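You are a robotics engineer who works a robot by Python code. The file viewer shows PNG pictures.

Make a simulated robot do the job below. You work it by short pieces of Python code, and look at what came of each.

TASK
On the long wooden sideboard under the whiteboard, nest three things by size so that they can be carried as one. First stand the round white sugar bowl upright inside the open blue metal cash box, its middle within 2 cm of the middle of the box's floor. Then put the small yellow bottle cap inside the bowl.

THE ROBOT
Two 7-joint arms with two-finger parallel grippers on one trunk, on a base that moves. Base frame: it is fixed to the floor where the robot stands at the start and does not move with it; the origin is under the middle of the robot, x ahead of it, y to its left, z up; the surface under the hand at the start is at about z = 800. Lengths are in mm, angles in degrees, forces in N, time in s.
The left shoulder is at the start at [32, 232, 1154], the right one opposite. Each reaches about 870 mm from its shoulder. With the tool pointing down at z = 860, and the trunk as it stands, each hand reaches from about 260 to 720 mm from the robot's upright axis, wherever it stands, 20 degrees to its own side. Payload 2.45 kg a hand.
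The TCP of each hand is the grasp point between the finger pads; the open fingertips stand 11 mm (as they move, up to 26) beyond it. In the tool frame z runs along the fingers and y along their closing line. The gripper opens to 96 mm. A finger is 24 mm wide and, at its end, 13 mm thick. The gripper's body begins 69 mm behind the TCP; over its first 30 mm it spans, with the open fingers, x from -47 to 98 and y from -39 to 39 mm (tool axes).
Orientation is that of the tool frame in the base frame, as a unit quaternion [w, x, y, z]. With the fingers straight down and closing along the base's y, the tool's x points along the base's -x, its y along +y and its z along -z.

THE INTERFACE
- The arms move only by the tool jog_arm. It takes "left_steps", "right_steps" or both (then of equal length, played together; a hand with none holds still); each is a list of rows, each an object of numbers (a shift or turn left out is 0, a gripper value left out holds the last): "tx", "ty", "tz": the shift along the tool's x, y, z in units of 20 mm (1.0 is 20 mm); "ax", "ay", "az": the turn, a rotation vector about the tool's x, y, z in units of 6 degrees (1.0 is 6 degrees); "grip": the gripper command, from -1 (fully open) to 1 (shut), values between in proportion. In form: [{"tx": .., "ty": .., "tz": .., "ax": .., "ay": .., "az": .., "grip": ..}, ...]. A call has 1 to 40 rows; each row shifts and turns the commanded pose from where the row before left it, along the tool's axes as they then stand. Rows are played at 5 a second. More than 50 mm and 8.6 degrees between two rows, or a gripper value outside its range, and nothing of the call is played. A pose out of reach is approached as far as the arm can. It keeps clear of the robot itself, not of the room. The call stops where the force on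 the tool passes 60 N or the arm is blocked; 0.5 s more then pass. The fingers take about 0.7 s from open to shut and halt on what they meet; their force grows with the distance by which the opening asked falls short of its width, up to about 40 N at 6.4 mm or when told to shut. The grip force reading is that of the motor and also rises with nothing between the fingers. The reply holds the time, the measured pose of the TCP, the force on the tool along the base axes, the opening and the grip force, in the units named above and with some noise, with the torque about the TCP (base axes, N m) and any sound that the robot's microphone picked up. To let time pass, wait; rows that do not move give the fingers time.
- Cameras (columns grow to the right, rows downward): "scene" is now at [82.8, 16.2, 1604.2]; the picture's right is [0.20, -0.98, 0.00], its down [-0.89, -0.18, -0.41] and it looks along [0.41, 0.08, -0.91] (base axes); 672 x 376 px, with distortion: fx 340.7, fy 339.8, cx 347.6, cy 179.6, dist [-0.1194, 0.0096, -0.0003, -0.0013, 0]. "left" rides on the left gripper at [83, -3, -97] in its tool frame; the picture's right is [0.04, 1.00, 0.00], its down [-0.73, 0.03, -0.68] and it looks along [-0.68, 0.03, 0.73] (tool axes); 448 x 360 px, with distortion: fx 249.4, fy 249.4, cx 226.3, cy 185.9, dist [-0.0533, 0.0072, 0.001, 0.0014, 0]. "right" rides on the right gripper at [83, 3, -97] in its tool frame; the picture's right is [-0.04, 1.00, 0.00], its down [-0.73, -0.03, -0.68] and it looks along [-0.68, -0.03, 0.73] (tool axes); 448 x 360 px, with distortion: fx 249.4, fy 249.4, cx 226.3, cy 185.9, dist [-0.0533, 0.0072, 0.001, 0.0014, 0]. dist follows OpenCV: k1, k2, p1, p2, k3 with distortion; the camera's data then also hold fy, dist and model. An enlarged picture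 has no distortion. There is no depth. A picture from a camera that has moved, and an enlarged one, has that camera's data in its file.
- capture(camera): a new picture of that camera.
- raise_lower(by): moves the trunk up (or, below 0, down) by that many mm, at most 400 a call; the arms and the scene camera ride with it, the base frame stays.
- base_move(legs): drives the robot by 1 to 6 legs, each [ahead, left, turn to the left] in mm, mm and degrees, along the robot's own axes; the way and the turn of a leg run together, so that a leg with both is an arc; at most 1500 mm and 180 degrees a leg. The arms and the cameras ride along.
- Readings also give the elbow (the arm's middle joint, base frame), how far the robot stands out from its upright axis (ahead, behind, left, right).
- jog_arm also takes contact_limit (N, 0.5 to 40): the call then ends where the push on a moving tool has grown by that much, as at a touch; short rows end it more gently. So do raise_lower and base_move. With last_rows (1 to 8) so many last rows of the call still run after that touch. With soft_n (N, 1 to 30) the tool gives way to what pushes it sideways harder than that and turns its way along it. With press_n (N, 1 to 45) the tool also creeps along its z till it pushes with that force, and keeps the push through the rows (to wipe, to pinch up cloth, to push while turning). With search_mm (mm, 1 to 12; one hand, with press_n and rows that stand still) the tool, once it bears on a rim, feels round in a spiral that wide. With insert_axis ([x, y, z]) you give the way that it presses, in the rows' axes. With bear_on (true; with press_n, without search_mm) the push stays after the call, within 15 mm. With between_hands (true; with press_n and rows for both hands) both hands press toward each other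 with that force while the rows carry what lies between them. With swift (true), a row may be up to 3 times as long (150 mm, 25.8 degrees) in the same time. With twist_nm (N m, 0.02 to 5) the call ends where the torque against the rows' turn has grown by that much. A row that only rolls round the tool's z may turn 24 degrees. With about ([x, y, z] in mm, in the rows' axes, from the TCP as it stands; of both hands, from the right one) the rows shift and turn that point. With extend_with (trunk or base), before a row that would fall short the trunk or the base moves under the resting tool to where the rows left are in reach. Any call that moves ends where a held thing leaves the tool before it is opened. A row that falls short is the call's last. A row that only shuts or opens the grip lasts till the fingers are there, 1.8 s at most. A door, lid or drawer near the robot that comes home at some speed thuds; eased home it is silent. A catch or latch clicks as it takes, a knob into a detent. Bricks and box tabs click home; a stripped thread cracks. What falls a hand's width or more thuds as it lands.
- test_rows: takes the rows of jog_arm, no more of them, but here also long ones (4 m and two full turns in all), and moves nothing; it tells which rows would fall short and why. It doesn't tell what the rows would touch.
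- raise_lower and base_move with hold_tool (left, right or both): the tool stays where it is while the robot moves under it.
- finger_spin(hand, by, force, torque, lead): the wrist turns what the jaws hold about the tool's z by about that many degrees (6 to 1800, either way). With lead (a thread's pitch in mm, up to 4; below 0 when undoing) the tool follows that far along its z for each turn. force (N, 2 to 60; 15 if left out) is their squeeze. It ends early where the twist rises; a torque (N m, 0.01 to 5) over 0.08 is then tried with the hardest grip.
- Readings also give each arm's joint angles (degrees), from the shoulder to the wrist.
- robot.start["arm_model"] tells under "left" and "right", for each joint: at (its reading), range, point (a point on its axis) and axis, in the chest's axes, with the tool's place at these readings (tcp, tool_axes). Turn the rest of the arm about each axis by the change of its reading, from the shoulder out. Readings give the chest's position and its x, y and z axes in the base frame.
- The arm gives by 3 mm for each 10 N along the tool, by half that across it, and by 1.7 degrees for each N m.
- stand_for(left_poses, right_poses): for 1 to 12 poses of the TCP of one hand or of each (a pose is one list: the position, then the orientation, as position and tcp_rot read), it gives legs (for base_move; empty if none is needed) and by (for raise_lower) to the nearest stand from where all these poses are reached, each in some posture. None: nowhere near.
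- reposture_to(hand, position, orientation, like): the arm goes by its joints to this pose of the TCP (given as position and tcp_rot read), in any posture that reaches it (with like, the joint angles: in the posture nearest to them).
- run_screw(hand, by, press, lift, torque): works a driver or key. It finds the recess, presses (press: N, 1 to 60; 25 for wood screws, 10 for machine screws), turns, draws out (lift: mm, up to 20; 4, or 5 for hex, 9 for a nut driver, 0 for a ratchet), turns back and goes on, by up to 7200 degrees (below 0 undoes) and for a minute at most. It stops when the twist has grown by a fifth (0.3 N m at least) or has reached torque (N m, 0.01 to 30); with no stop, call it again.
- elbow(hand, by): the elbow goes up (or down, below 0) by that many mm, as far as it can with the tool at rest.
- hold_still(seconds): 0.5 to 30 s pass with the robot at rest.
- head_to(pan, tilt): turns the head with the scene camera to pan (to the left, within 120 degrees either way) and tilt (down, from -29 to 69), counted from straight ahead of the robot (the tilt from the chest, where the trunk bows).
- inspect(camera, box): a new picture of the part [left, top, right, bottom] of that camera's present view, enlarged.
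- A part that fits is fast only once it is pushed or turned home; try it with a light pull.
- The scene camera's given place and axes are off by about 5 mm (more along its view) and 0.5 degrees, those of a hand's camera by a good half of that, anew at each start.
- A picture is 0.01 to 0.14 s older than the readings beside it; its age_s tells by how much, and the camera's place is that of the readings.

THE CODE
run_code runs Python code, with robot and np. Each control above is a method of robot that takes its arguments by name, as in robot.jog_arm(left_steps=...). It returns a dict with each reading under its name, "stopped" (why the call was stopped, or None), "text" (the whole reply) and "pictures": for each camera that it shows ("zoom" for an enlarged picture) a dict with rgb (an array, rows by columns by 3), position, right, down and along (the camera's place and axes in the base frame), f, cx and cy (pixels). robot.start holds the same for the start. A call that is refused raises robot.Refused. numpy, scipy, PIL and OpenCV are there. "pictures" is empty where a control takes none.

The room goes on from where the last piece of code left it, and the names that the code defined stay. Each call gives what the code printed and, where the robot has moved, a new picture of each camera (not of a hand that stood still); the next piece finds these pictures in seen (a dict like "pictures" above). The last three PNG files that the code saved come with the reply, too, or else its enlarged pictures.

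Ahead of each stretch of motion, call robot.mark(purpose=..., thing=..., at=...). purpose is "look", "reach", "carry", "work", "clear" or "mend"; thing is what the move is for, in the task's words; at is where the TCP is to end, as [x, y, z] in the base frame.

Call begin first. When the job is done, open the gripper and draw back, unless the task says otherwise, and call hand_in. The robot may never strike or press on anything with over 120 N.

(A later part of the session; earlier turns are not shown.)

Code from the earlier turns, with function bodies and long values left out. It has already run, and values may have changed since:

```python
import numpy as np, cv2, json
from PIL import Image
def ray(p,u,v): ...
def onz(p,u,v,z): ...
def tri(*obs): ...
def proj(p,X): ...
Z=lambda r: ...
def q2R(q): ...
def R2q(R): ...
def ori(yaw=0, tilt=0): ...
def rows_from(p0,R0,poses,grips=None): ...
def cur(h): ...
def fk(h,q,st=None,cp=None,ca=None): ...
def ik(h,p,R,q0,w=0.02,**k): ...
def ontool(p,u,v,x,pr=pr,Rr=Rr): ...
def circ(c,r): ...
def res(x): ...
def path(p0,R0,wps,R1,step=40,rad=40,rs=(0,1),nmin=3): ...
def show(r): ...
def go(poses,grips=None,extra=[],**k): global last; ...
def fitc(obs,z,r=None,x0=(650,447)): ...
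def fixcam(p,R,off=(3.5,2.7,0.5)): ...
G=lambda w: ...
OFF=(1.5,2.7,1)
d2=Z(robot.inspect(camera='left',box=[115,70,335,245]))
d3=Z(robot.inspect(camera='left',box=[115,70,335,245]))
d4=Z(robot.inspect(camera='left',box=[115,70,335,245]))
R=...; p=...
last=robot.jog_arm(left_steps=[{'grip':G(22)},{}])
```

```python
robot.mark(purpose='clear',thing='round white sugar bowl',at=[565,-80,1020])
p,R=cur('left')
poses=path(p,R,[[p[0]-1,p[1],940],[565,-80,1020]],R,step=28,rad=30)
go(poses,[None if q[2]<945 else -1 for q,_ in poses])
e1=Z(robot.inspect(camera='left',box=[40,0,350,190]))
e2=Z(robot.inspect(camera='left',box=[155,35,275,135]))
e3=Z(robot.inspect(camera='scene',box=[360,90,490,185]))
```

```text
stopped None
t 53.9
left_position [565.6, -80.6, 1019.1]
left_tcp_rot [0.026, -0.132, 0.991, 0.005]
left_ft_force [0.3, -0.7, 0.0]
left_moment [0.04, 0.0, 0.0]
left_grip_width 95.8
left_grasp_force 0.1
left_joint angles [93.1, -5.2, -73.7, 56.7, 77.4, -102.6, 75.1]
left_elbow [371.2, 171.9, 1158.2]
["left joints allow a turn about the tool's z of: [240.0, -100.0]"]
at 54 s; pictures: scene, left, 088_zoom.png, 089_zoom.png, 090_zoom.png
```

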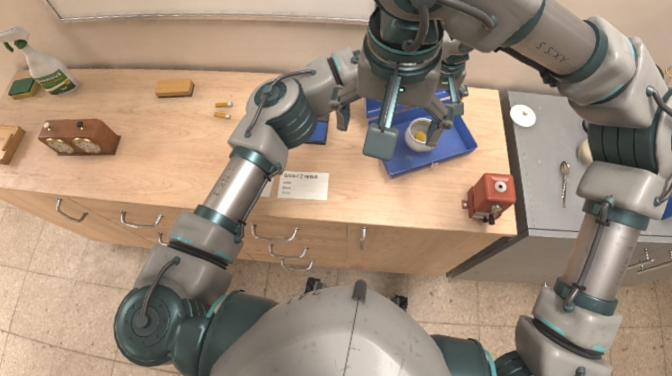

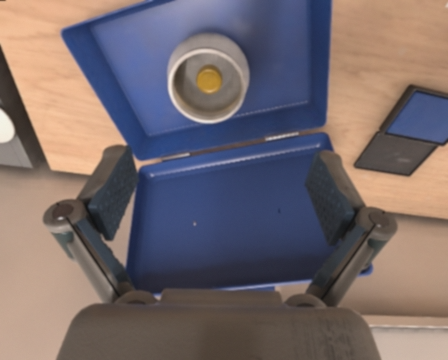

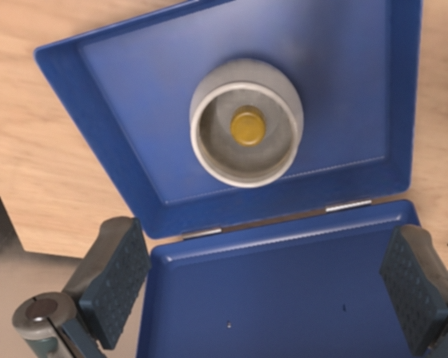

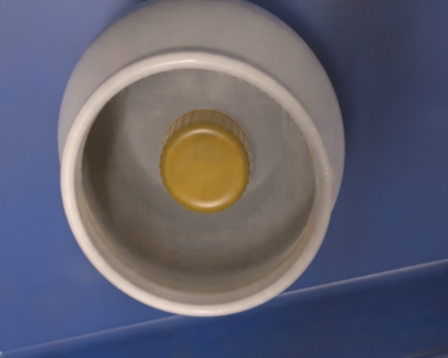

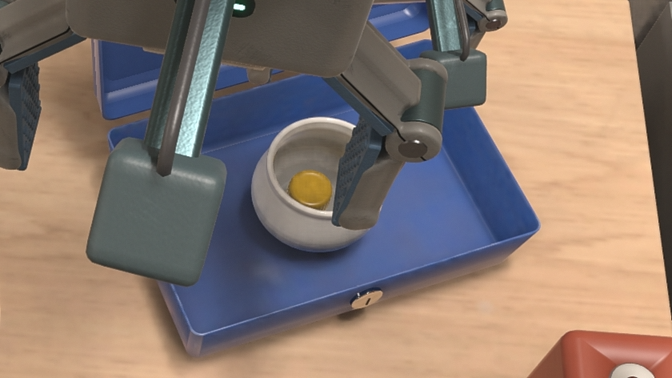

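```python
pl,Rl=cur('left');E1=fixcam(e1,Rl,OFF);E2=fixcam(e2,Rl,OFF)
m=(onz(E1,78,47,802)+onz(E1,387,158,802))/2
x,f=fitc([(E2,[(60,175),(333,190),(195,50),(200,316),(100,273),(296,280),(100,87),(292,92)])],866,x0=(590,-90))
print('floor middle',m,'bowl',x,f,'offset',np.linalg.norm(x[:2]-m[:2]))
```

```text
floor middle [591.8 -88.2 802. ] bowl [591.1 -89.   39.3] [ 0.2  0.  -0.  -0.3  0.3 -0.  -0.4  0.2] offset 1.08524881620597
at 54 s; pictures: none, as the robot has not moved
```

Request:
hand_in()

```text
Handed in.
```

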